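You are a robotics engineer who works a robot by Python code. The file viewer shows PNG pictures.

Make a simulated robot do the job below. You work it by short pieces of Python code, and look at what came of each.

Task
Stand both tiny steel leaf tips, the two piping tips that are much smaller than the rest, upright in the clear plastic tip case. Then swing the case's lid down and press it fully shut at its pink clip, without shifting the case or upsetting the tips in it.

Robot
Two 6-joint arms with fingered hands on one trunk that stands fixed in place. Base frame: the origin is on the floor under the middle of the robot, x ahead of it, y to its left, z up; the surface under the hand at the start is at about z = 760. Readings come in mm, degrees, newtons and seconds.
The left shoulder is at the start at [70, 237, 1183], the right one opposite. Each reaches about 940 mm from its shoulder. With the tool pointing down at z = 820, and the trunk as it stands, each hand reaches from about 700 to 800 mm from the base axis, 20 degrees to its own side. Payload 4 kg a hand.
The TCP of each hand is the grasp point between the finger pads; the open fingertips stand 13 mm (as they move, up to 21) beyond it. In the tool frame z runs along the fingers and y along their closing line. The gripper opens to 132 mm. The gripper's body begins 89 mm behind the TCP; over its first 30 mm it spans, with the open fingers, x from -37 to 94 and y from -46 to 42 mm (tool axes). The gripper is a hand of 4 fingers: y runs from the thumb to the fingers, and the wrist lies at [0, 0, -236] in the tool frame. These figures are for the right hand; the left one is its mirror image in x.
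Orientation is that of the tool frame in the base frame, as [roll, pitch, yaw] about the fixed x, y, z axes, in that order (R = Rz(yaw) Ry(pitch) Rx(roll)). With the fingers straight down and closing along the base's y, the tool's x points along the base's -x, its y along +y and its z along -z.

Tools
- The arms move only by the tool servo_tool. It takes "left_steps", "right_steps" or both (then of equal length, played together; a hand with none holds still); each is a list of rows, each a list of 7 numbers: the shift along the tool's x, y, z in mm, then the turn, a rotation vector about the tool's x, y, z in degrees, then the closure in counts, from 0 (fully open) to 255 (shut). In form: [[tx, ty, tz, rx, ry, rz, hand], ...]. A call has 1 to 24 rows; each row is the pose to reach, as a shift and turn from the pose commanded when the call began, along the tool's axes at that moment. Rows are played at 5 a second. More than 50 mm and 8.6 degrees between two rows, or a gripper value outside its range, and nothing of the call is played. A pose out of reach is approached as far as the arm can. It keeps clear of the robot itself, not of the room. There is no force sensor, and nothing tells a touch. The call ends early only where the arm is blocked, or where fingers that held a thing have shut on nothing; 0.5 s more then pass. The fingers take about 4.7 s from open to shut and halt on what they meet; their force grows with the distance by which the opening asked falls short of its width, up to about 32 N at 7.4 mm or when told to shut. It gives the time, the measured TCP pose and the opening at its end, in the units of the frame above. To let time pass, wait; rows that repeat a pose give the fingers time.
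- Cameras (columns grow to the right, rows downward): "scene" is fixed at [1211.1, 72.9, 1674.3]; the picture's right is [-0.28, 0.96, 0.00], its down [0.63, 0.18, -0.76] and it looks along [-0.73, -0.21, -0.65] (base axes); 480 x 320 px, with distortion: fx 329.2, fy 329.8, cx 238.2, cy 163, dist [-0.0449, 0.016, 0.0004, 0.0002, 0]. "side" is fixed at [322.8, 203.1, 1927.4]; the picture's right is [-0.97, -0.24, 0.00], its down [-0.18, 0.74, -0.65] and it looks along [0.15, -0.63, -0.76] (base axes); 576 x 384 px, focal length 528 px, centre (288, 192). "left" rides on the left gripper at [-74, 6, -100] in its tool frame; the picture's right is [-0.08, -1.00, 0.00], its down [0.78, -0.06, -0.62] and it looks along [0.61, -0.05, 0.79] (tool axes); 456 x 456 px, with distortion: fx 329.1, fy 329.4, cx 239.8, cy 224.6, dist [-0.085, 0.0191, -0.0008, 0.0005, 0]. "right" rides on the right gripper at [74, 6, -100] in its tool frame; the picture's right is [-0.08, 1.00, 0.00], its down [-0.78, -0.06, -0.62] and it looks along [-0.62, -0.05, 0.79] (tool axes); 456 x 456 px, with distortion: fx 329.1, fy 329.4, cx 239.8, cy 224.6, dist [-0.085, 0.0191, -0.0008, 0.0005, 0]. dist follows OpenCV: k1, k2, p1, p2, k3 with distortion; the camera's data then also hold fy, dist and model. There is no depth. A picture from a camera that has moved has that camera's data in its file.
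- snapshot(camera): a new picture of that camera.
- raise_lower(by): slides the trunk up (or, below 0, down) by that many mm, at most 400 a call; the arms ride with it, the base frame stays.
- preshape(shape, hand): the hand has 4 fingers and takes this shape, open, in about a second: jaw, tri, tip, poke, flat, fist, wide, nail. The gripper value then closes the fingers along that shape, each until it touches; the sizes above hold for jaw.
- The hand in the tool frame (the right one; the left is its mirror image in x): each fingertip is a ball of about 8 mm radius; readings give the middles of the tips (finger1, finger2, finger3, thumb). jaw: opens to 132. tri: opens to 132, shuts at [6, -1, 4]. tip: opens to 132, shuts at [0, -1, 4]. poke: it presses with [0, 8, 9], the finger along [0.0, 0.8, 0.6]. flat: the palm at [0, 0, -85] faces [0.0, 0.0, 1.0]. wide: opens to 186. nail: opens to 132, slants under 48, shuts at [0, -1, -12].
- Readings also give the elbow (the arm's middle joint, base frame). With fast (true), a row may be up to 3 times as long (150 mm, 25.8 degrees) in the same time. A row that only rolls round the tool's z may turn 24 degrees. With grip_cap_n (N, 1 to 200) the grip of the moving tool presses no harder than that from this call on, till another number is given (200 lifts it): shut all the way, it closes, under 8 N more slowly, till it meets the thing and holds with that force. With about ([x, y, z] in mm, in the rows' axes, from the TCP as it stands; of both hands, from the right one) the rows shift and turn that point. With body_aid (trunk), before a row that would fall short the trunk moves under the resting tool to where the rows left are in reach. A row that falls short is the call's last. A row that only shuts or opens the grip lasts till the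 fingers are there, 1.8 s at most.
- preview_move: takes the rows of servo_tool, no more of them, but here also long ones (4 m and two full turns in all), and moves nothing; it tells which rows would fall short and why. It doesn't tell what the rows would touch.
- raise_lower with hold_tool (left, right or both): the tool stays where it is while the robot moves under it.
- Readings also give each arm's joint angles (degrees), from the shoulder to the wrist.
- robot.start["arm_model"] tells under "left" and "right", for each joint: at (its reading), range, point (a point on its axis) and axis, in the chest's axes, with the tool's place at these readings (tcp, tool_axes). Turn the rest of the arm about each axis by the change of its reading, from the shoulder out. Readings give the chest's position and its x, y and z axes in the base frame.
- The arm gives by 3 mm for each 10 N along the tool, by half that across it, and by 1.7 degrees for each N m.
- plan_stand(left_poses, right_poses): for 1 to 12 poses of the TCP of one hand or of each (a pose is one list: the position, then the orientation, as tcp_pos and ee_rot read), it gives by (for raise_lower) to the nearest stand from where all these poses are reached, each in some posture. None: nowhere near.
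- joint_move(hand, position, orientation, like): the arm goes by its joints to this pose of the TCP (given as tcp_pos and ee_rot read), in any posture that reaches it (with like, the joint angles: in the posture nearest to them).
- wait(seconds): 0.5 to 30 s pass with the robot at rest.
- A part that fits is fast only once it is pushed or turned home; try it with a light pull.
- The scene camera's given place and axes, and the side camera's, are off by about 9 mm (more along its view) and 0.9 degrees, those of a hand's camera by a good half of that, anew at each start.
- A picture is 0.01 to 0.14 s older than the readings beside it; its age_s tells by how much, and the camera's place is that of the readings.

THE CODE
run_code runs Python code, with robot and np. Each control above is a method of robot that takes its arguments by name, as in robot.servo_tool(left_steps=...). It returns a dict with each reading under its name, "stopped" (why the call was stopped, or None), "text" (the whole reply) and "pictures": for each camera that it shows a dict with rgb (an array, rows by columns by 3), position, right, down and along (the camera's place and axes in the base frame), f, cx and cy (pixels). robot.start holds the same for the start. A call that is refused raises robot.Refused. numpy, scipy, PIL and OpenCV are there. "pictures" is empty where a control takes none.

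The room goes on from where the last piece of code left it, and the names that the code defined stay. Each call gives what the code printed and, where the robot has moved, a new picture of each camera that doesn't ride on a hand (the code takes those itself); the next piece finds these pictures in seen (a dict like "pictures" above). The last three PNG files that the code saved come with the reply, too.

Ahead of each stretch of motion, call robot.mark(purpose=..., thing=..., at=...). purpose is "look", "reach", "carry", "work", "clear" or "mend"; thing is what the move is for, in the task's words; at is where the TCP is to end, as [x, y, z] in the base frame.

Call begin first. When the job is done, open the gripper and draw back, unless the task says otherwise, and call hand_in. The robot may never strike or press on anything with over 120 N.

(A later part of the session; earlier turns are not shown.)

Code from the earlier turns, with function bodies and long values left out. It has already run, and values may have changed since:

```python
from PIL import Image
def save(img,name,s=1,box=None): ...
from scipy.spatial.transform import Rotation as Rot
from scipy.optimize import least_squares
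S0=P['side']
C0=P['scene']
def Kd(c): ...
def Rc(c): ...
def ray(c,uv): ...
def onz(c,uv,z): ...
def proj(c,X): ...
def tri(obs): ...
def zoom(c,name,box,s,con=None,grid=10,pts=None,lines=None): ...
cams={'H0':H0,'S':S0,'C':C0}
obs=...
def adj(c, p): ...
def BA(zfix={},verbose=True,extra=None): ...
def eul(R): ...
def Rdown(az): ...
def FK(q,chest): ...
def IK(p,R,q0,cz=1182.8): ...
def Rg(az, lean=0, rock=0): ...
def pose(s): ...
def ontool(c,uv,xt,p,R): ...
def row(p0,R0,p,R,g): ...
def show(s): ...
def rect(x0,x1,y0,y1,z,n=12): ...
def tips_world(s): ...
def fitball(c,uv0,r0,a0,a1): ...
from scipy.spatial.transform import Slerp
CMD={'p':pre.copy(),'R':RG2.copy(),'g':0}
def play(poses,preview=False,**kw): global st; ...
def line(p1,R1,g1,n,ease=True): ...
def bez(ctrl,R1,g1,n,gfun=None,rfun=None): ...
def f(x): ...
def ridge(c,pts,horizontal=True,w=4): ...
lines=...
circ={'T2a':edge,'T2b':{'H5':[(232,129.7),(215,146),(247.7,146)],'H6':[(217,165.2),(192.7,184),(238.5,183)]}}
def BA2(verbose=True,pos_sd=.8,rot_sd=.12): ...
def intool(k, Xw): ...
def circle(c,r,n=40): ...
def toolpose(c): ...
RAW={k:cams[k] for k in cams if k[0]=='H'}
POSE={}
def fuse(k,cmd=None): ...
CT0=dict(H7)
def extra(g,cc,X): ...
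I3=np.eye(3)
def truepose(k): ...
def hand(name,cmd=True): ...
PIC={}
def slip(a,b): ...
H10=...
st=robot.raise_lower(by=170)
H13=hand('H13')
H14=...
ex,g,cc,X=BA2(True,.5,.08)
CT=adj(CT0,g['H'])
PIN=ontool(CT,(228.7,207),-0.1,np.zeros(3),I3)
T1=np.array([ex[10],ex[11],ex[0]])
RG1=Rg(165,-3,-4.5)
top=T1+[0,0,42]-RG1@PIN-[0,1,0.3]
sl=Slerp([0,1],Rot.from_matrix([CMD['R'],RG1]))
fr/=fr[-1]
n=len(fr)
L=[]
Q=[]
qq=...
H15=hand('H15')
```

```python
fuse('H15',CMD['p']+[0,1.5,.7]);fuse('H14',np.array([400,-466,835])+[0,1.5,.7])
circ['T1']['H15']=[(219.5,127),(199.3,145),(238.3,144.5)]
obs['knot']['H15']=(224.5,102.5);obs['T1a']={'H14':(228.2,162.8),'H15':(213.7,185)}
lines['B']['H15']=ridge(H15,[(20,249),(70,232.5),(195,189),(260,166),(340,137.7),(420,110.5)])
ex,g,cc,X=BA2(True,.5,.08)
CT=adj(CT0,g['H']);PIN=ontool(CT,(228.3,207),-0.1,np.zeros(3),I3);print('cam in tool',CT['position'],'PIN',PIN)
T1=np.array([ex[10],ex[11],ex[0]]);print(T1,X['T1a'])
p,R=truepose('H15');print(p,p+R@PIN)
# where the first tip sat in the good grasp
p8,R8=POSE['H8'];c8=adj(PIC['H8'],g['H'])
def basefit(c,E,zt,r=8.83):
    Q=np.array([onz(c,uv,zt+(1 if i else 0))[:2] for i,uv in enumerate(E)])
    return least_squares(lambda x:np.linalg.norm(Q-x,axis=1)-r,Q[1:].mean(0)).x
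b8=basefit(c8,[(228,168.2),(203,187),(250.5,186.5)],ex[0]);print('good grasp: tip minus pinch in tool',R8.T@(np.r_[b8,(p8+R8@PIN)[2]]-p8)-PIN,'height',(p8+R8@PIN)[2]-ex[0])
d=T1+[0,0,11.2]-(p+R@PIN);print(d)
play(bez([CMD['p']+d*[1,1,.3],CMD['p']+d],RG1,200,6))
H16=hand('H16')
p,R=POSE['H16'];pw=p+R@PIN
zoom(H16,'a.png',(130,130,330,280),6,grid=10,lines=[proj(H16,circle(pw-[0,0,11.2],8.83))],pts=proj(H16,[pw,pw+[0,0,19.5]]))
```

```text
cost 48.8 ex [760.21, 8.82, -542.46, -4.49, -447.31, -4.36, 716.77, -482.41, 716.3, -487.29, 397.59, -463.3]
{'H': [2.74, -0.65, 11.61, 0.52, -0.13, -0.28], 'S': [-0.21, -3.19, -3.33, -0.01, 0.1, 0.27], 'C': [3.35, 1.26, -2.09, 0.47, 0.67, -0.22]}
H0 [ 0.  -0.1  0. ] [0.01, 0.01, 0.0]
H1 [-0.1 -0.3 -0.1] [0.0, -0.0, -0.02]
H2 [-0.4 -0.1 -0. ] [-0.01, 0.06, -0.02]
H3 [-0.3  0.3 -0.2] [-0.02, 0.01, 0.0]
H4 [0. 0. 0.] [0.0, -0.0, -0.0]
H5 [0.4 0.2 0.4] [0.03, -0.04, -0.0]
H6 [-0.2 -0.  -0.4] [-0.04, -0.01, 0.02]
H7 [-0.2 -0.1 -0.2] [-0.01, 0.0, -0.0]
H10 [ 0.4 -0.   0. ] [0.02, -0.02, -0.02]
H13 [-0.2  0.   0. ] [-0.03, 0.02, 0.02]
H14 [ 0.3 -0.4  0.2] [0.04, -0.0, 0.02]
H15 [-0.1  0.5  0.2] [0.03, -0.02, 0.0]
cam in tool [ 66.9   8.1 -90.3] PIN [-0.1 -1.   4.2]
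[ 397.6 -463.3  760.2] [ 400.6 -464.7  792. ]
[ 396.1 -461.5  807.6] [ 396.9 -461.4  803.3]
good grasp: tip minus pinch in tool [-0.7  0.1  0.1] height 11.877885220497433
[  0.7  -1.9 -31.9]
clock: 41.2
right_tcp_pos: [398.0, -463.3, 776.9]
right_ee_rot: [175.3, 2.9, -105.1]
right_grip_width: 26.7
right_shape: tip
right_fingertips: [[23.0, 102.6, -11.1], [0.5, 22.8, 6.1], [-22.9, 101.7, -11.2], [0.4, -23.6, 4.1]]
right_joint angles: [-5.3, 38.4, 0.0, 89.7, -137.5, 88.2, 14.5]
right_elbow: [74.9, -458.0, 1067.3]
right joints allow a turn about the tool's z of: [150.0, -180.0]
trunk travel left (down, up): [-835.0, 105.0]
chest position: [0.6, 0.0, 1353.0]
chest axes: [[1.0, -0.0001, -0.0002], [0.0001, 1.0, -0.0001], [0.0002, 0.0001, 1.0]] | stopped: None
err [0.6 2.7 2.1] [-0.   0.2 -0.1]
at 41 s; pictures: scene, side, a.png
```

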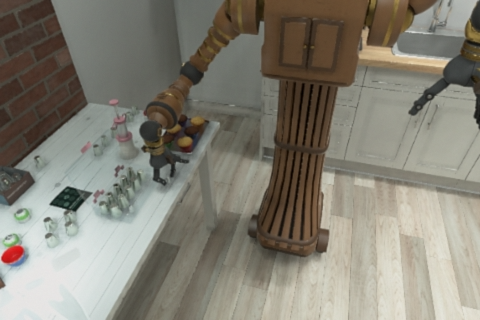

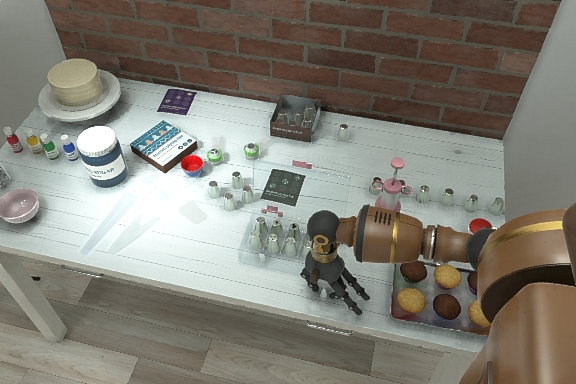

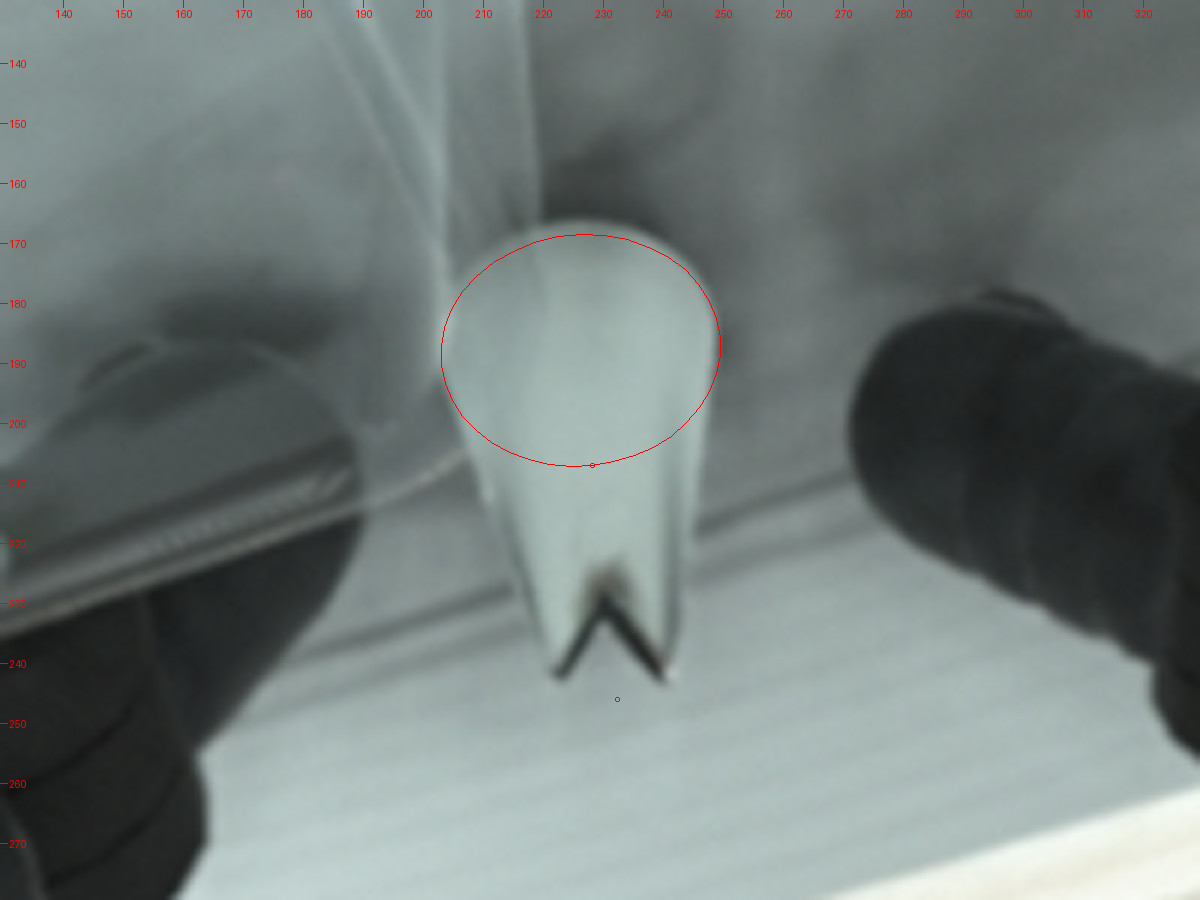

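```python
t1=CMD['p']+np.array([0,0,-1.6])
play([(t1,RG1,200),(t1,RG1,255),(t1,RG1,255)],grip_cap_n=2.5)
H17=hand('H17');zoom(H17,'a.png',(130,130,330,280),5,grid=10)
if 7<st['right_grip_width']<18:
    robot.mark(purpose='carry',thing='near tiny steel leaf tip',at=[442,-524,778])
    play([(t1+[0,0,2.5],RG1,255),(t1+[0,0,6],RG1,255)])
    H18=hand('H18');zoom(H18,'b.png',(130,130,330,280),5,grid=10);print(slip(H17,H18))
```

```text
clock: 42.5
right_tcp_pos: [397.4, -463.6, 776.7]
right_ee_rot: [175.3, 2.9, -105.1]
right_grip_width: 10.0
right_shape: tip
right_fingertips: [[22.8, 95.7, -6.2], [-0.3, 12.1, 5.3], [-23.0, 94.8, -5.8], [-0.1, -16.5, 2.8]]
right_joint angles: [-5.2, 38.4, 0.0, 89.4, -137.6, 88.1, 14.4]
right_elbow: [74.7, -460.4, 1070.2]
right joints allow a turn about the tool's z of: [150.0, -180.0]
trunk travel left (down, up): [-835.0, 105.0]
chest position: [0.7, 0.0, 1352.9]
chest axes: [[1.0, -0.0001, -0.0003], [0.0001, 1.0, -0.0001], [0.0003, 0.0001, 1.0]] | stopped: None
err [-0.   2.4  3.5] [-0.   0.2 -0.1]
clock: 43.4
right_tcp_pos: [394.8, -464.1, 781.9]
right_ee_rot: [175.2, 2.8, -105.0]
right_grip_width: 9.4
right_shape: tip
right_fingertips: [[23.3, 96.4, -7.5], [-0.3, 12.1, 5.3], [-23.3, 96.2, -6.8], [0.6, -15.4, 4.5]]
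right_joint angles: [-5.5, 39.1, 0.0, 90.4, -136.9, 88.6, 15.0]
right_elbow: [73.5, -464.1, 1072.7]
right joints allow a turn about the tool's z of: [150.0, -180.0]
trunk travel left (down, up): [-835.0, 105.0]
chest position: [0.6, 0.0, 1352.9]
chest axes: [[1.0, -0.0001, -0.0002], [0.0001, 1.0, -0.0001], [0.0002, 0.0001, 1.0]] | stopped: None
err [-2.6  1.9  2.7] [-0.1  0.3  0. ]
(array([ 0, -1]), np.float32(0.94885397))
at 43 s; pictures: scene, side, a.png, b.png
```

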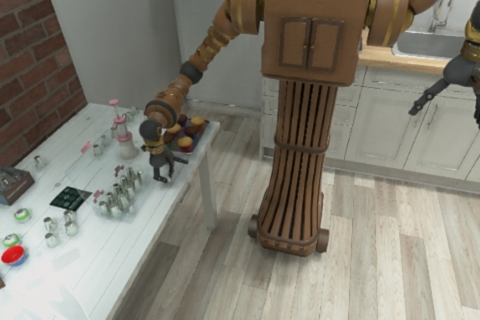

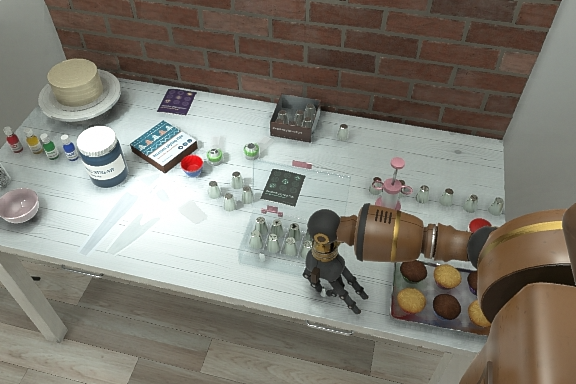

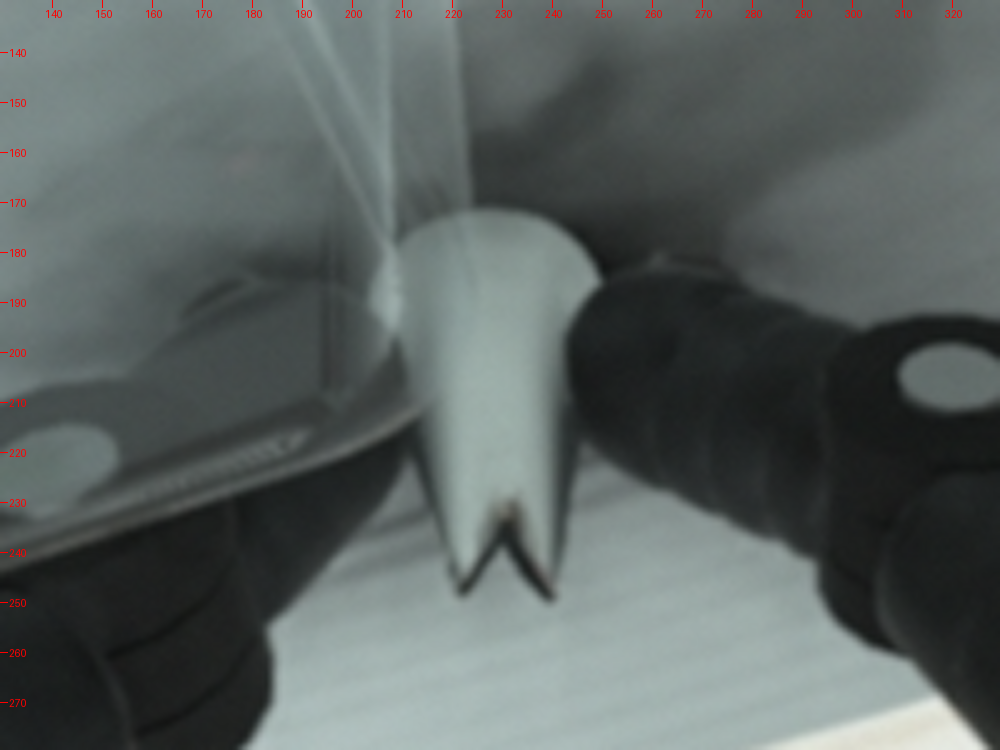

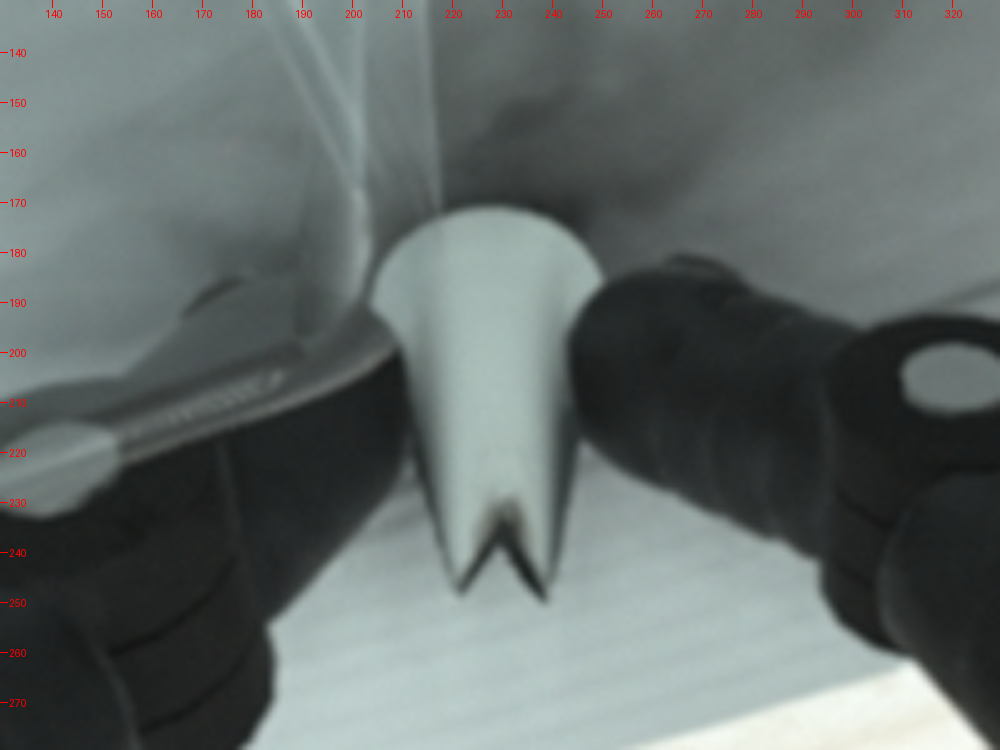

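```python
h=robot.snapshot(camera='right')['pictures']['right'];sh,sc=slip(H18,h);print(sh,sc)
if np.abs(sh).max()<=1 and sc>.8:
    RP1=Rg(179,-3,-4.5)
    L=bez([[397,-465,835],[397,-465,848],[425,-505,852],[442,-526,848],[442,-526,826]],RP1,255,14,rfun=lambda s:min(1,s*1.4))
    for p_,_,_ in L: print(p_)
    play(L,preview=True);play(L)
    H19=hand('H19');fuse('H19',CMD['p']+[0,2.2,1.5]);H19=adj(cams.pop('H19'),g['H']);p,R=POSE['H19'];pw=p+R@PIN;print(p)
    zoom(H19,'a.png',(0,0,456,456),2.3,grid=20,lines=[proj(H19,circle([pw[0],pw[1],763],8.8))],pts=np.r_[proj(H19,rect(389.7,520,-499,-548,810)),proj(H19,rect(387.5,520,-496.8,-548,760.3))])
```

```text
[0 0] 0.9995775
[ 397.4 -465.9  783.5]
[ 397.3 -465.8  790.2]
[ 397.4 -465.9  799.1]
[ 397.8 -466.3  809.6]
[ 399.  -468.   821.1]
[ 402.2 -472.4  832.4]
[ 408.1 -480.5  840.6]
[ 415.3 -490.4  844.8]
[ 422.7 -500.5  846. ]
[ 429.7 -509.9  844.9]
[ 435.7 -517.9  841.7]
[ 439.9 -523.4  836.3]
[ 441.7 -525.6  830.3]
[ 442. -526.  826.]
every row is in reach
right fingertips at the last pose, as now bent (base frame): [[346.0, -546.0, 842.0], [429.0, -524.0, 824.0], [347.0, -500.0, 844.0], [457.0, -524.0, 823.0]]
clock: 46.5
right_tcp_pos: [441.6, -523.9, 828.1]
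right_ee_rot: [175.2, 2.8, -91.0]
right_grip_width: 9.4
right_shape: tip
right_fingertips: [[23.3, 96.4, -7.5], [-0.3, 12.1, 5.3], [-23.3, 96.2, -6.8], [0.6, -15.4, 4.5]]
right_joint angles: [5.1, 43.0, 0.0, 81.4, -134.8, 93.8, -5.0]
right_elbow: [125.7, -481.5, 1094.2]
right joints allow a turn about the tool's z of: [170.0, -160.0]
trunk travel left (down, up): [-835.0, 105.0]
chest position: [0.6, -0.2, 1352.9]
chest axes: [[1.0, -0.0001, -0.0003], [0.0001, 1.0, 0.0001], [0.0003, -0.0001, 1.0]] | stopped: None
err [-0.4  2.1  2.1] [-0.2  0.3  0. ]
[ 441.8 -524.3  827.8]
at 47 s; pictures: scene, side, a.png
```

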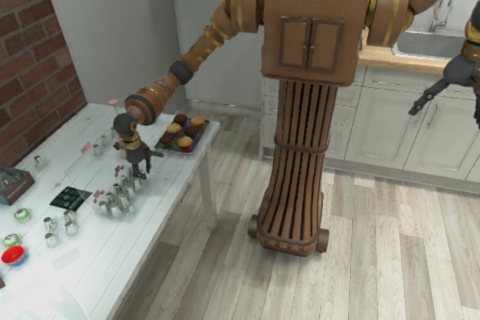

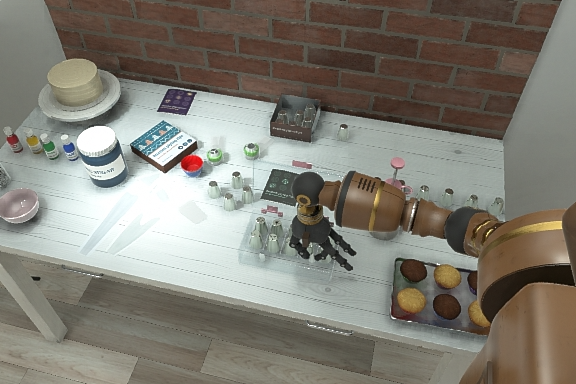

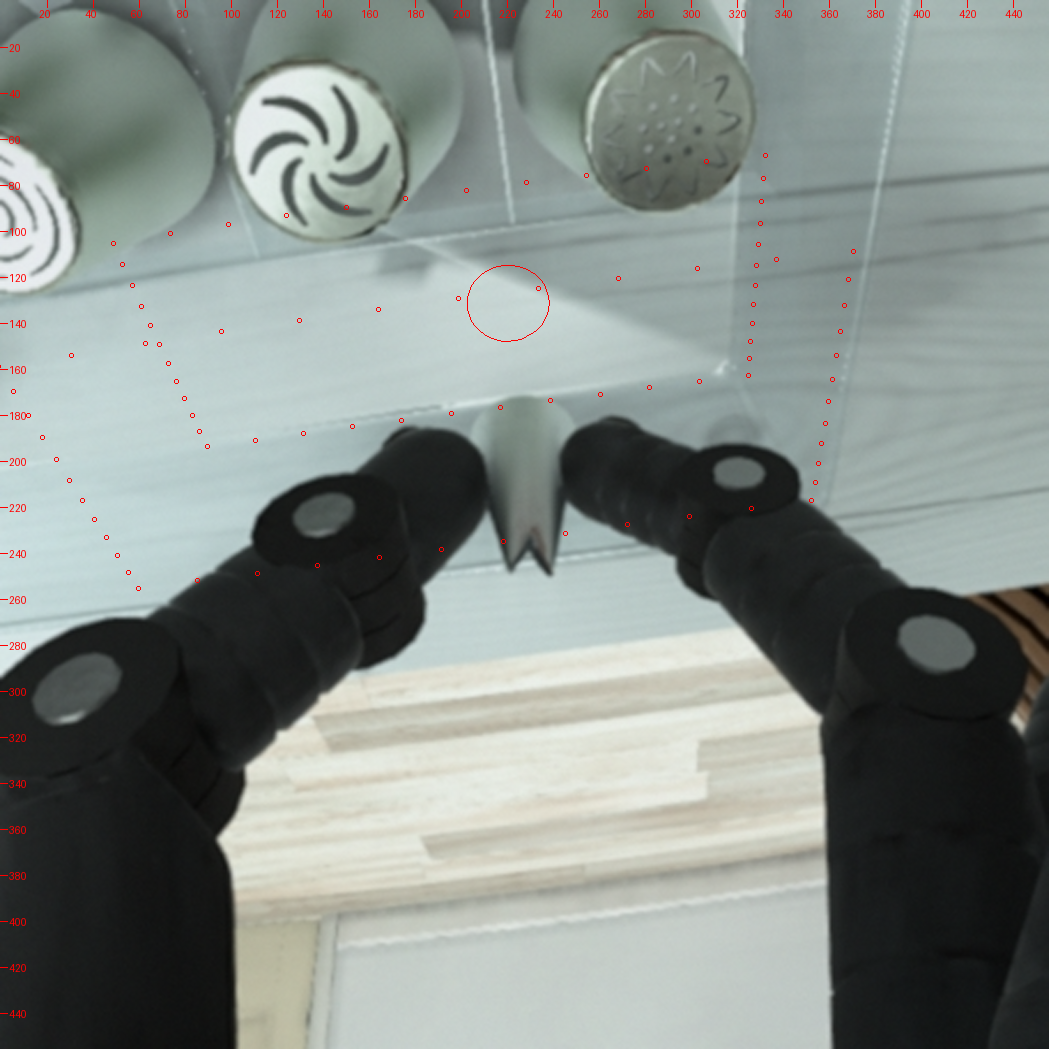

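```python
play(line([441.5,-526,775.8],RP1,255,8))
H20=hand('H20');zoom(H20,'a.png',(0,0,456,456),2.3,grid=20);zoom(H20,'b.png',(130,130,330,280),5,grid=10);print(toolpose(RAW['H20'])[0]-CMD['p'],toolpose(RAW['H19'])[0]-[442,-526,826],toolpose(RAW['H17'])[0]-t1,slip(H19,H20))
```

```text
clock: 48.4
right_tcp_pos: [441.0, -523.3, 781.1]
right_ee_rot: [175.3, 2.8, -90.9]
right_grip_width: 9.6
right_shape: tip
right_fingertips: [[23.3, 96.4, -7.5], [-0.3, 12.1, 5.3], [-23.3, 96.2, -6.8], [-0.2, -14.7, 2.3]]
right_joint angles: [6.4, 38.3, 0.0, 73.9, -139.7, 88.9, -9.3]
right_elbow: [128.9, -460.2, 1078.4]
right joints allow a turn about the tool's z of: [180.0, -160.0]
trunk travel left (down, up): [-835.0, 105.0]
chest position: [0.2, 0.3, 1353.0]
chest axes: [[1.0, -0.0001, 0.0001], [0.0001, 1.0, -0.0004], [-0.0001, 0.0004, 1.0]] | stopped: None
err [-0.5  2.7  5.3] [-0.2  0.2  0.1]
[-0.   1.6  3.8] [-0.1  0.9  1.8] [0.2 1.6 2.8] (array([1, 2]), np.float32(0.918121))
at 48 s; pictures: scene, side, a.png, b.png
```

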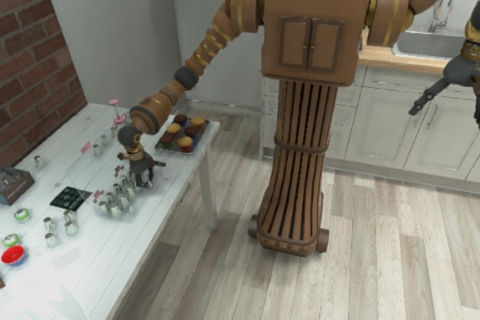

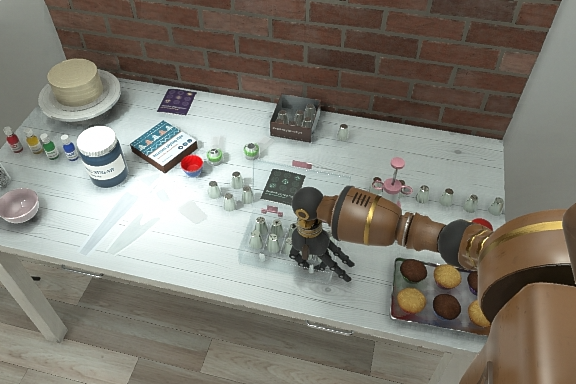

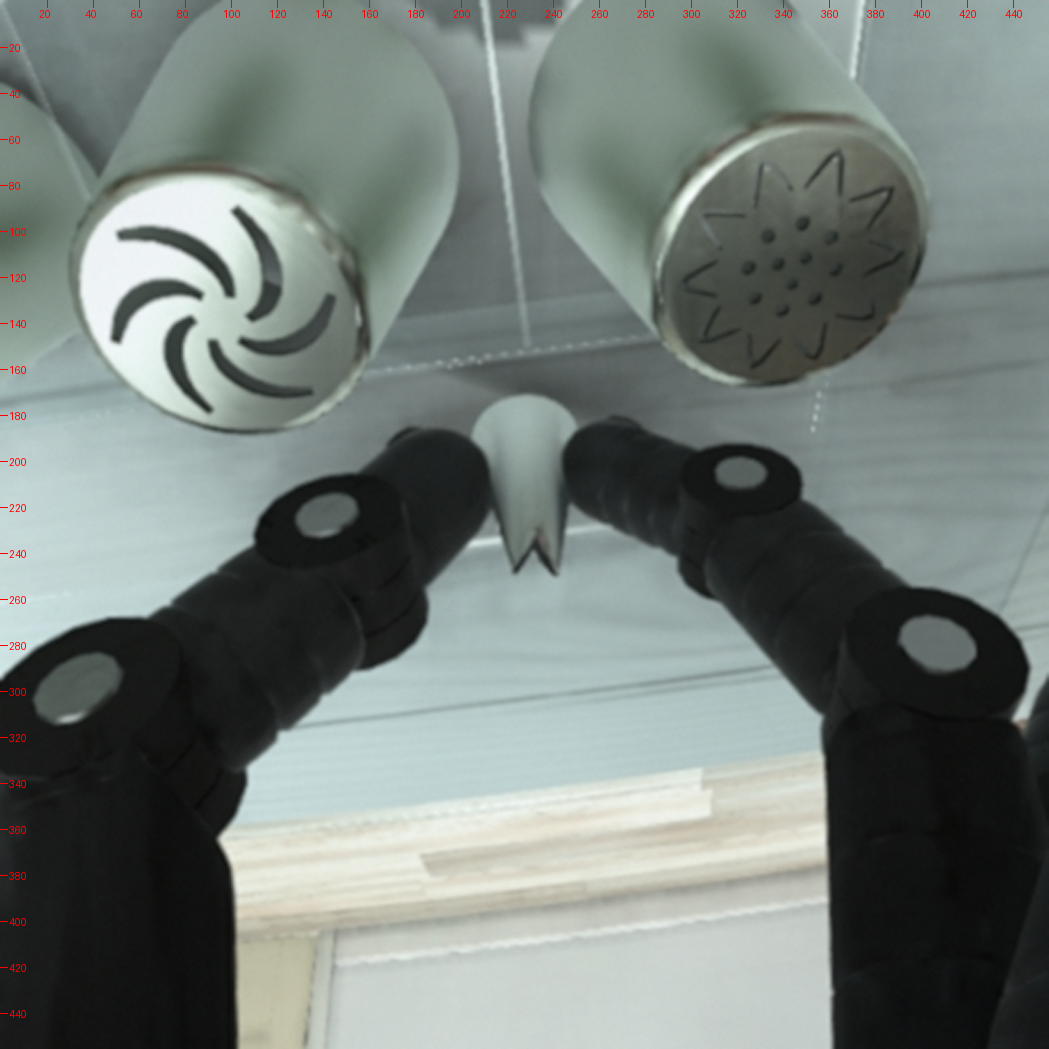

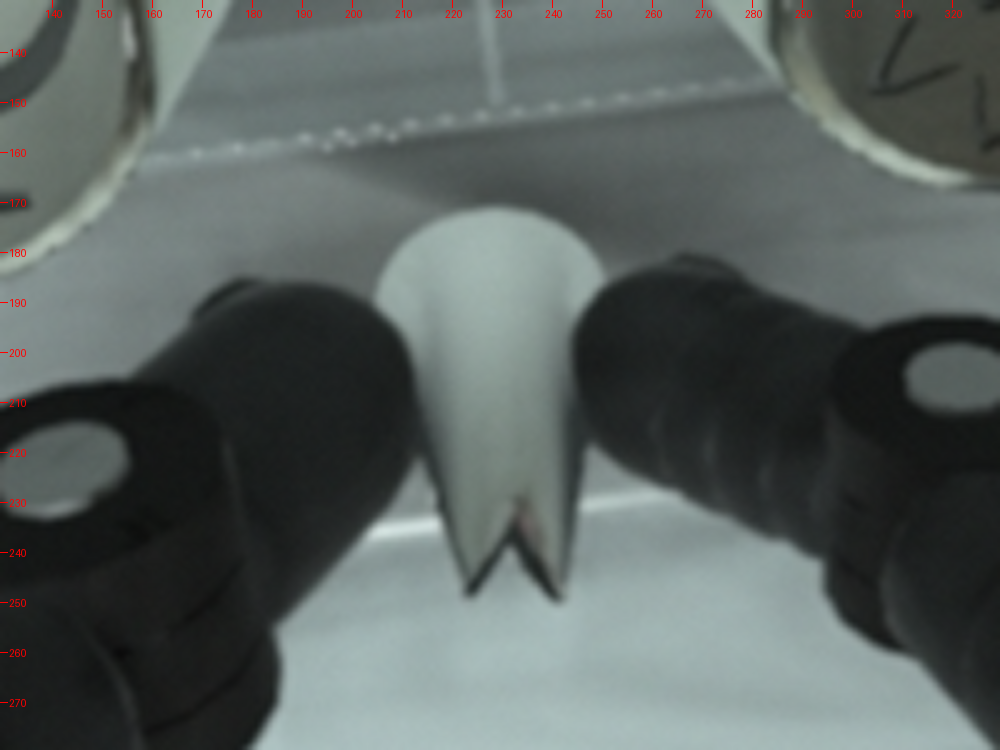

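```python
robot.mark(purpose='clear',thing='near tiny steel leaf tip',at=[442,-524,840])
b=np.array([441.5,-525.7,778.0])
play([(b+[0,-.2,-.8],RP1,225),(b,RP1,214),(b+[0,0,.7],RP1,209),(b+[0,0,3],RP1,209),(b+[0,0,10],RP1,209),(b+[0,0,22],RP1,209),(b+[0,0,38],RP1,209),(b+[0,0,53],RP1,209),(b+[0,0,60],RP1,209)])
H21=hand('H21');zoom(H21,'a.png',(0,0,456,456),2.3,grid=20)
zoom(H13,'b.png',(85,160,315,380),5,con=(70,230))
s_=robot.snapshot(camera='side')['pictures']['side'];c_=robot.snapshot(camera='scene')['pictures']['scene']
zoom(S0,'t1.png',(240,145,360,200),9,con=(110,255));zoom(C0,'t2.png',(50,115,140,215),8,con=(110,235))
im=Image.new('RGB',(1080,1295));im.paste(Image.open('t1.png'),(0,0));im.paste(Image.open('t2.png'),(0,495));im.save('c.png')
```

```text
clock: 50.9
right_tcp_pos: [440.2, -522.4, 839.8]
right_ee_rot: [175.3, 2.8, -91.0]
right_grip_width: 24.5
right_shape: tip
right_fingertips: [[23.1, 101.7, -11.8], [-0.3, 20.8, 5.3], [-22.8, 102.2, -12.3], [-1.0, -20.7, 2.9]]
right_joint angles: [4.5, 44.1, 0.0, 83.5, -133.6, 94.7, -3.6]
right_elbow: [124.3, -485.2, 1098.0]
right joints allow a turn about the tool's z of: [170.0, -160.0]
trunk travel left (down, up): [-835.0, 105.0]
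chest position: [0.7, -0.1, 1352.9]
chest axes: [[1.0, -0.0001, -0.0003], [0.0001, 1.0, 0.0], [0.0003, 0.0, 1.0]] | stopped: None
err [-1.3  3.3  1.8] [-0.2  0.2  0. ]
at 51 s; pictures: scene, side, t1.png, t2.png, c.png
```

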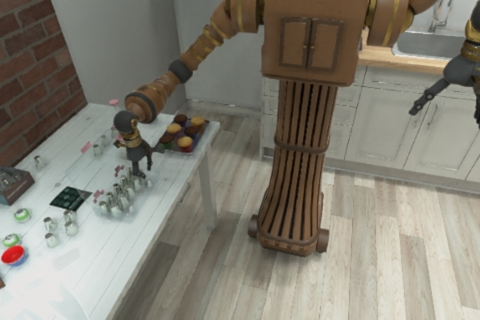

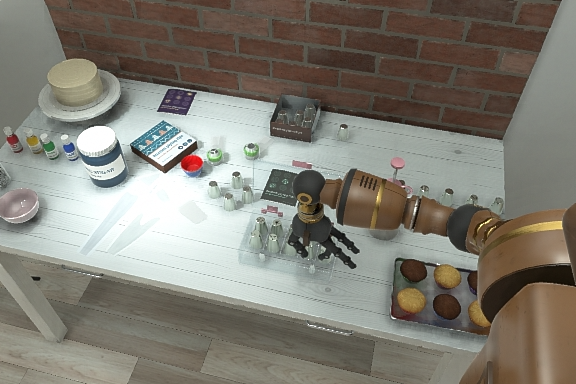

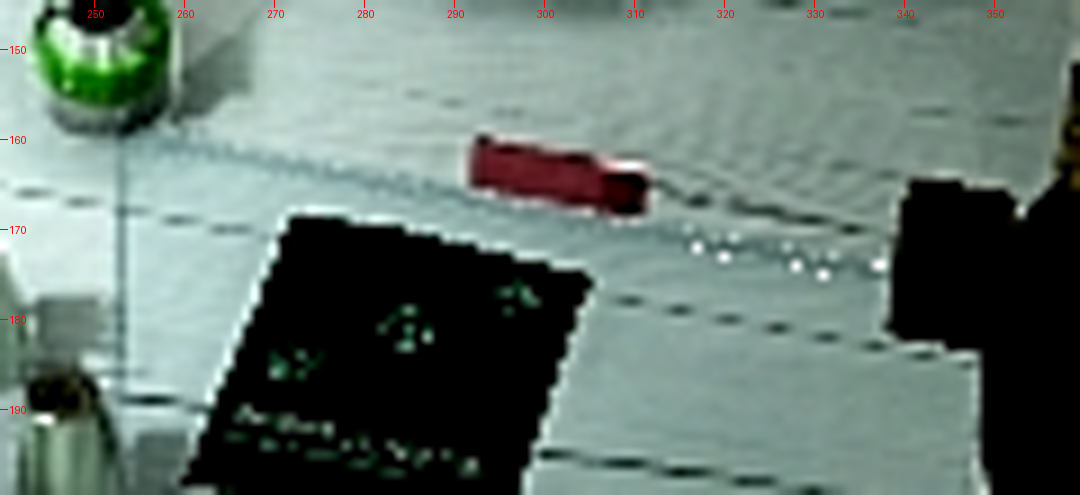

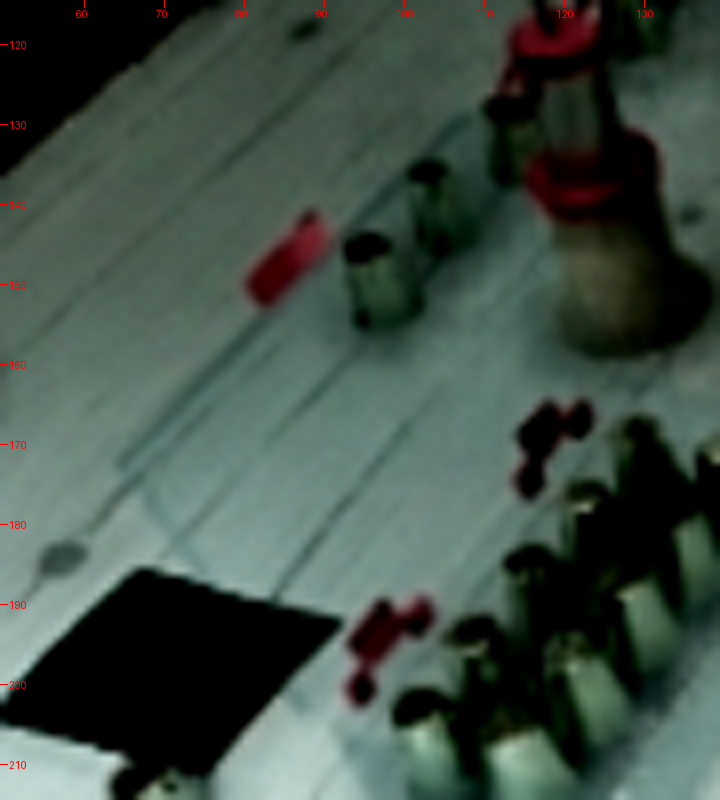

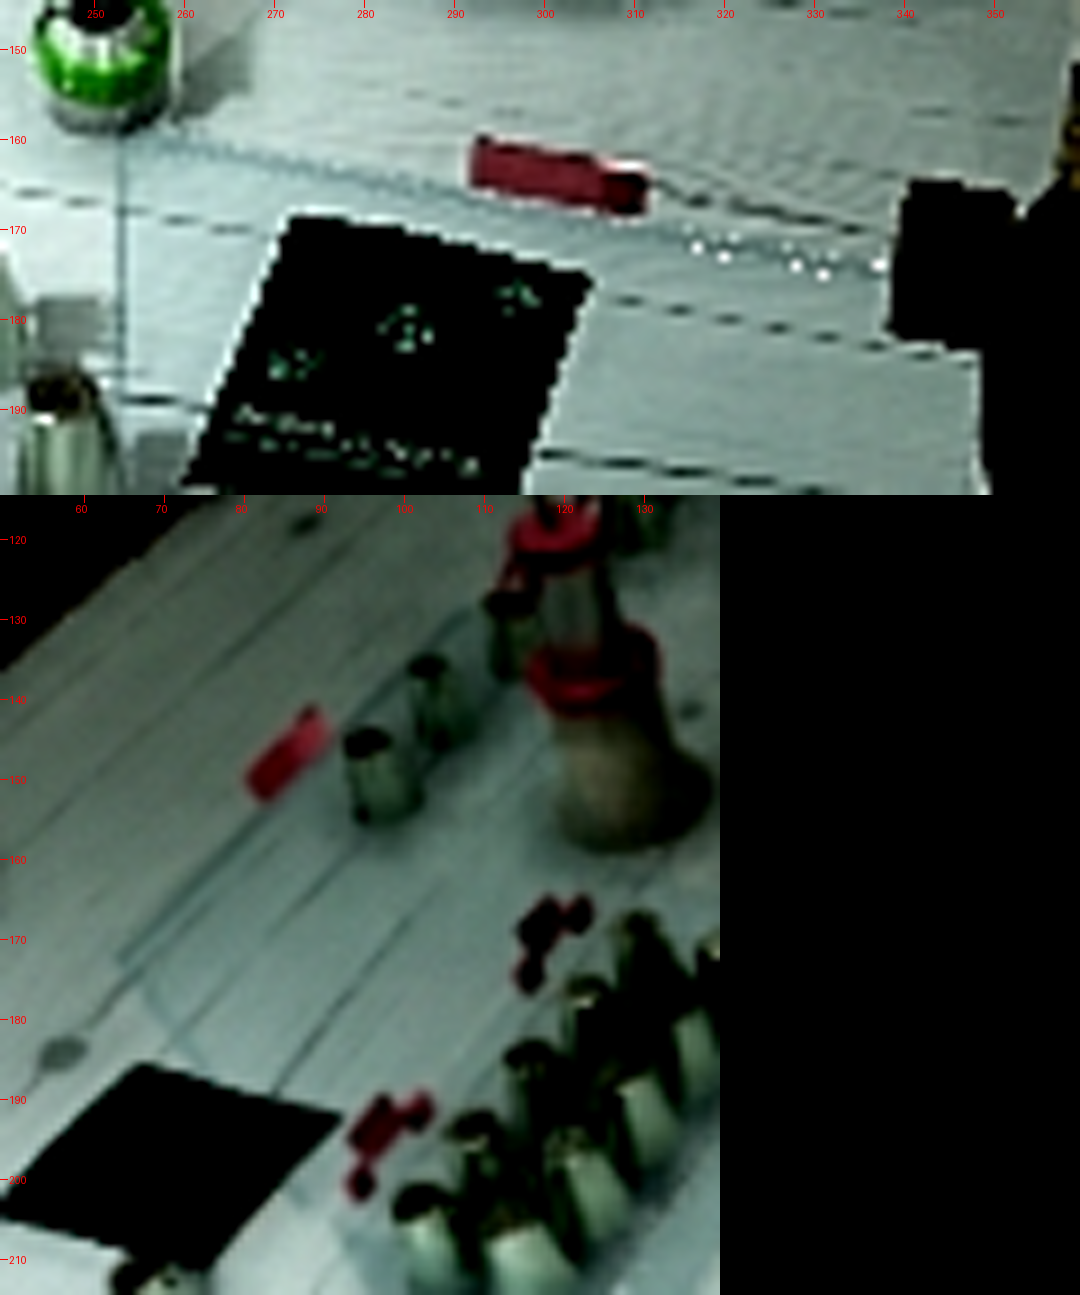

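```python
zoom(H21,'a.png',(0,0,456,456),2,grid=20)
zoom(H13,'b.png',(85,290,315,380),5,con=(70,230))
zoom(H10,'c.png',(165,280,335,400),6.5,con=(50,240))
```

```text
at 51 s; pictures: a.png, b.png, c.png
```

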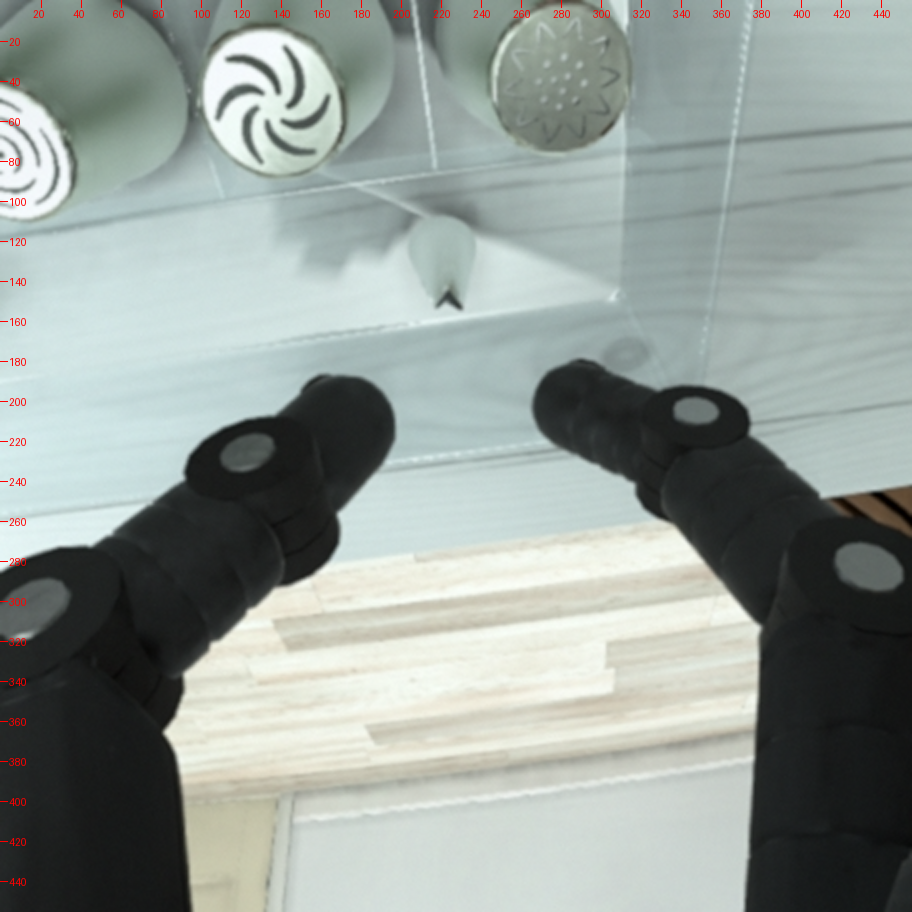

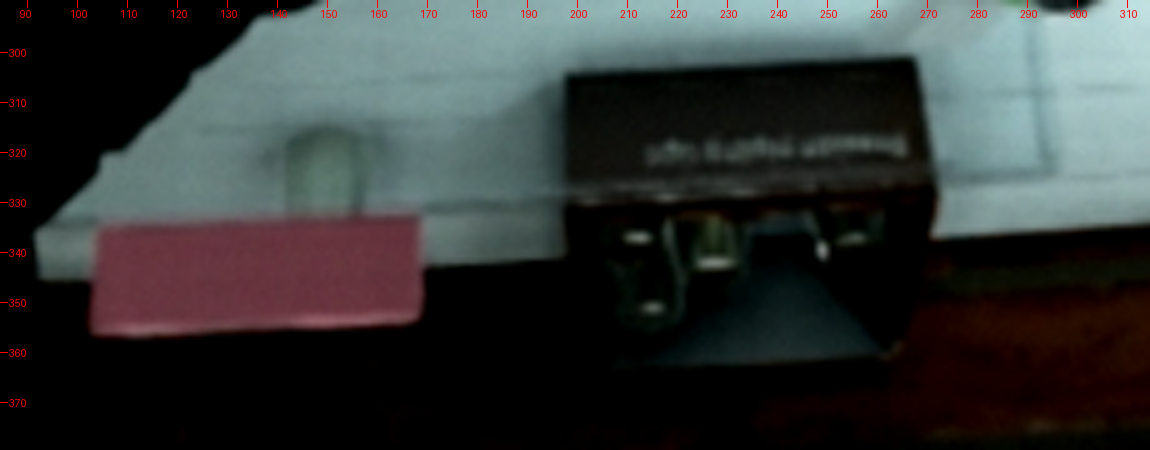

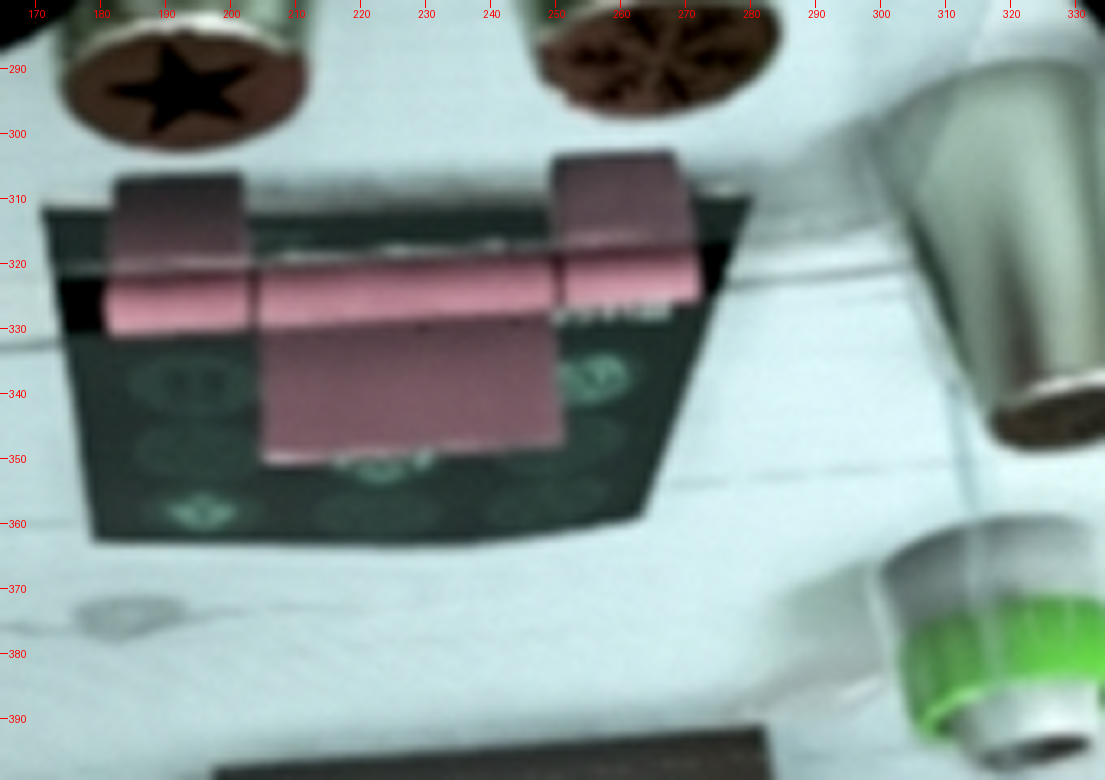

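```python
A=np.array
c11=adj(PIC['H11'],g['H'])
print('hinge far mid',tri([(cc['H10'],A((226.5,323.3))),(cc['H13'],A((218,173))),(c11,A((236.5,420)))]))
print('hinge near mid',tri([(cc['H14'],A((198.5,416.7))),(cc['H13'],A((77.5,175.3)))]))
print('clip base -x',tri([(cc['H13'],A((104,335))),(cc['S'],A((311,168.7))),(cc['C'],A((91,145)))]))
print('clip base +x',tri([(cc['H13'],A((168.5,332.3))),(cc['S'],A((291.7,165))),(cc['C'],A((82.7,153.3)))]))
print('clip top -x',tri([(cc['H13'],A((102.5,356))),(cc['S'],A((311.7,163.3))),(cc['C'],A((88.7,140.7)))]))
print('clip top +x',tri([(cc['H13'],A((169,352.7))),(cc['S'],A((292,159.5))),(cc['C'],A((80,149)))]))
print('lid corner',tri([(cc['H13'],A((295,324.5))),(cc['S'],A((252.7,159.3))),(cc['C'],A((64,173)))]))
print('syringe top',tri([(cc['S'],np.array((398.,162))),(cc['C'],np.array((113.5,101.7)))]),onz(cc['S'],(382,229),760))
print('wall',onz(cc['S'],(400,124),760))
```

```text
hinge far mid (array([ 579.2, -648.5,  814.3]), [[0.6, -0.1], [-0.1, 0.0], [-0.4, 0.1]])
hinge near mid (array([ 439.3, -648. ,  814.9]), [[0.0, -0.0], [-0.1, 0.1]])
clip base -x (array([ 484.6, -688.7,  965. ]), [[0.0, -0.1], [-0.0, -0.5], [0.3, -0.4]])
clip base +x (array([ 534.3, -688.2,  965.2]), [[-0.0, -0.1], [-0.1, -0.2], [0.1, -0.1]])
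clip top -x (array([ 484.7, -693.4,  979.8]), [[-0.1, -0.0], [-0.2, -0.5], [0.2, 0.4]])
clip top +x (array([ 534.8, -693. ,  979.8]), [[-0.1, 0.1], [-0.1, -0.1], [0.2, 0.8]])
lid corner (array([ 634.7, -685.8,  965.6]), [[0.2, -0.3], [0.4, -0.9], [0.3, -0.6]])
syringe top (array([ 277.7, -713.5, 1015.7]), [[0.0, -0.2], [0.2, 0.2]]) [ 279.6 -701.5  760. ]
wall [  277.8 -1143.1   760. ]
at 51 s; pictures: none, as the robot has not moved
```

```python
CMD['p']=CMD['p']+[-0.3,2.0,1.5]
HG=np.array([509.5,-648.2,814.5])
def lidpt(al,r,n=0):
    a=np.radians(al);return HG+r*np.array([0,np.cos(a),np.sin(a)])+n*np.array([0,-np.sin(a),np.cos(a)])
TH=np.array([0,-22,3.5])
qF=np.array([10,55,0,70,-125,95,70.])
for ln in (0,-10,-20):
  for al,ph in ((105,0),(65,5),(30,10),(0,10),(0,14)):
    R_=Rg(90,ln,ph);p_=lidpt(al,152 if al>40 else 120,11)-R_@TH;print(ln,al,ph,p_,IK(p_,R_,qF,1352.8))
RL=Rg(90,0,0)
above=lidpt(105,198,19)-RL@TH;print(above)
robot.mark(purpose='reach',thing="case's lid at its pink clip",at=(lidpt(105,152,17)-RL@TH).round().tolist())
L=bez([[450,-525,930],[490,-560,1025],[509.5,-650,1030],above],RL,209,16)
sl=Slerp([0,1],Rot.from_matrix([CMD['R'],RL]))
fr=np.cumsum([.2,.6,.9,1,1,1,1,1,1,1,1,1,.8,.4,0,0]);fr/=fr[-1]
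L=[(p_,sl(min(1,f_)).as_matrix(),209) for (p_,_,g_),f_ in zip(L,fr)]
qq=np.array(st['right_joint angles'])
for p_,R_,g_ in L: qq=IK(p_,R_,qq,1352.8)[0];print(p_,qq,'cam',p_+R_@[94,6,-89])
play(L,preview=True)
```

```text
0 105 0 [ 509.5 -676.2  962. ] (array([  29.2,   51.5,    0. ,   58.9, -136.4,   97.9,   65.9]), np.float64(1.9944888711571596e-05), array([ 206.5, -517.2, 1173.6]))
0 65 5 [ 509.5 -571.7  958.5] (array([  18.2,   47.4,    0. ,   83.7, -139. ,  103.5,   84. ]), np.float64(9.20546223820311e-06), array([ 175.7, -500.7, 1132.7]))
0 30 10 [ 509.5 -527.5  883.7] (array([  14. ,   36.6,    0. ,   85.1, -154.1,   99.4,   85.3]), np.float64(1.4153512914314064e-05), array([ 170.1, -450.5, 1081.6]))
0 0 10 [ 509.5 -505.9  825.1] (array([  12.9,   30.6,    0. ,   80. , -160.1,   93.3,   84.3]), np.float64(1.5727944155780373e-05), array([ 169.5, -419.2, 1059.3]))
0 0 14 [ 509.5 -506.   823.6] (array([  12.5,   28.7,    0. ,   81.1, -166. ,   93.5,   84.7]), np.float64(1.7930725867359884e-05), array([ 168.8, -408.6, 1052.8]))
-10 105 0 [ 508.9 -676.2  961.9] (array([  16.1,   59.1,    0. ,   68.7, -121. ,   85. ,   71.7]), np.float64(3.484919361563109e-06), array([ 151.2, -544.4, 1185.2]))
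-10 65 5 [ 509.2 -571.7  958.5] (array([   7.4,   55.9,    0. ,   91.7, -129.2,   88.5,   91.5]), np.float64(1.4659849745388244e-05), array([ 127.3, -533.4, 1157.8]))
-10 30 10 [ 509.6 -527.5  883.7] (array([   5.5,   42. ,    0. ,   92.7, -148.1,   87.9,   92.2]), np.float64(1.4329367058223364e-05), array([ 126.9, -476.5, 1090.9]))
-10 0 10 [ 509.6 -505.9  825.1] (array([   5. ,   34.5,    0. ,   87.7, -155.5,   83. ,   89.9]), np.float64(1.5907627552869566e-05), array([ 127.1, -439.5, 1061.4]))
-10 0 14 [ 509.8 -506.   823.6] (array([   5. ,   32.2,    0. ,   88.5, -161.8,   83.7,   90.8]), np.float64(1.802878852491704e-05), array([ 127.6, -427.5, 1053.6]))
-20 105 0 [ 508.3 -676.2  961.8] (array([   0.9,   68.3,    0. ,   75.7, -106.4,   66.2,   75.5]), np.float64(3.592330808693021e-05), array([ 103.5, -569.8, 1221.2]))
-20 65 5 [ 509.  -571.7  958.4] (array([  -5.8,   66.5,    0. ,   97.9, -122. ,   68.3,   99.8]), np.float64(4.3860062870132715e-05), array([  86.9, -565.5, 1208. ]))
-20 30 10 [ 509.6 -527.5  883.7] (array([  -3.3,   47.4,    0. ,   98.4, -145.2,   73.9,   99.5]), np.float64(2.138969134865323e-05), array([  87.3, -500.7, 1109.2]))
-20 0 10 [ 509.6 -505.9  825.1] (array([  -2.7,   38. ,    0. ,   93.2, -153.4,   70.5,   95.7]), np.float64(1.996726366795491e-05), array([  88. , -457.5, 1069.6]))
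-20 0 14 [ 510.2 -506.   823.7] (array([  -2.4,   35.4,    0. ,   93.9, -160.2,   72. ,   97.1]), np.float64(2.12549530255352e-05), array([  89.3, -444.2, 1059.8]))
[ 509.5 -695.8 1004.3]
[ 442.1 -523.9  847.4] [   4.3   45.1    0.    84.3 -132.3   94.8   -1.5] cam [ 438.7 -622.3  931.7]
[ 443.7 -524.6  859.5] [   4.3   46.4    0.    85.6 -130.9   95.5    3.9] cam [ 432.6 -622.   944.3]
[ 446.3 -526.2  875. ] [   4.4   48.     0.    87.1 -129.1   96.2   11.7] cam [ 423.8 -620.9  960.6]
[ 450.1 -529.3  893.4] [   4.9   49.9    0.    88.4 -127.2   97.1   20.2] cam [ 415.3 -619.5  979.7]
[ 455.  -534.3  913.5] [   5.9   51.8    0.    89.3 -125.3   98.1   28.4] cam [ 408.8 -618.4 1000.5]
[ 461.2 -541.7  934.6] [   7.5   53.6    0.    89.4 -123.7   99.3   36.1] cam [ 404.3 -618.4 1022.2]
[ 468.4 -552.1  955.6] [   9.7   55.1    0.    88.7 -122.6  100.7   43. ] cam [ 401.8 -619.9 1043.7]
[ 476.2 -565.7  975. ] [  12.5   56.1    0.    87.  -122.3  102.2   49. ] cam [ 401.3 -623.5 1063.6]
[ 484.2 -582.5  991.8] [  15.8   56.5    0.    84.2 -122.9  103.6   54. ] cam [ 402.3 -629.3 1080.6]
[ 491.7 -601.9 1004.5] [  19.3   56.5    0.    80.5 -124.5  104.7   58.3] cam [ 404.3 -636.9 1093.6]
[ 498.2 -622.7 1012.4] [  22.8   56.1    0.    76.2 -126.8  105.2   62. ] cam [ 406.9 -645.2 1101.6]
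[ 503.2 -643.2 1015.7] [  26.    55.5    0.    71.6 -129.5  105.1   65.5] cam [ 409.7 -652.9 1104.9]
[ 506.6 -661.8 1015.1] [  28.8   54.9    0.    67.  -132.1  104.4   67.8] cam [ 412.5 -661.  1104.2]
[ 508.5 -677.2 1012. ] [  31.2   54.3    0.    62.8 -134.4  103.4   67.6] cam [ 414.5 -671.2 1101. ]
[ 509.3 -688.7 1007.9] [  33.    53.8    0.    59.2 -136.1  102.4   65. ] cam [ 415.3 -682.7 1096.9]
[ 509.5 -695.8 1004.3] [  34.1   53.5    0.    56.9 -137.2  101.6   63.4] cam [ 415.5 -689.8 1093.3]
every row is in reach
right fingertips at the last pose, as now bent (base frame): [[487.0, -594.0, 1017.0], [510.0, -676.0, 1000.0], [533.0, -594.0, 1017.0], [510.0, -717.0, 1002.0]]
at 51 s; pictures: scene, side
```

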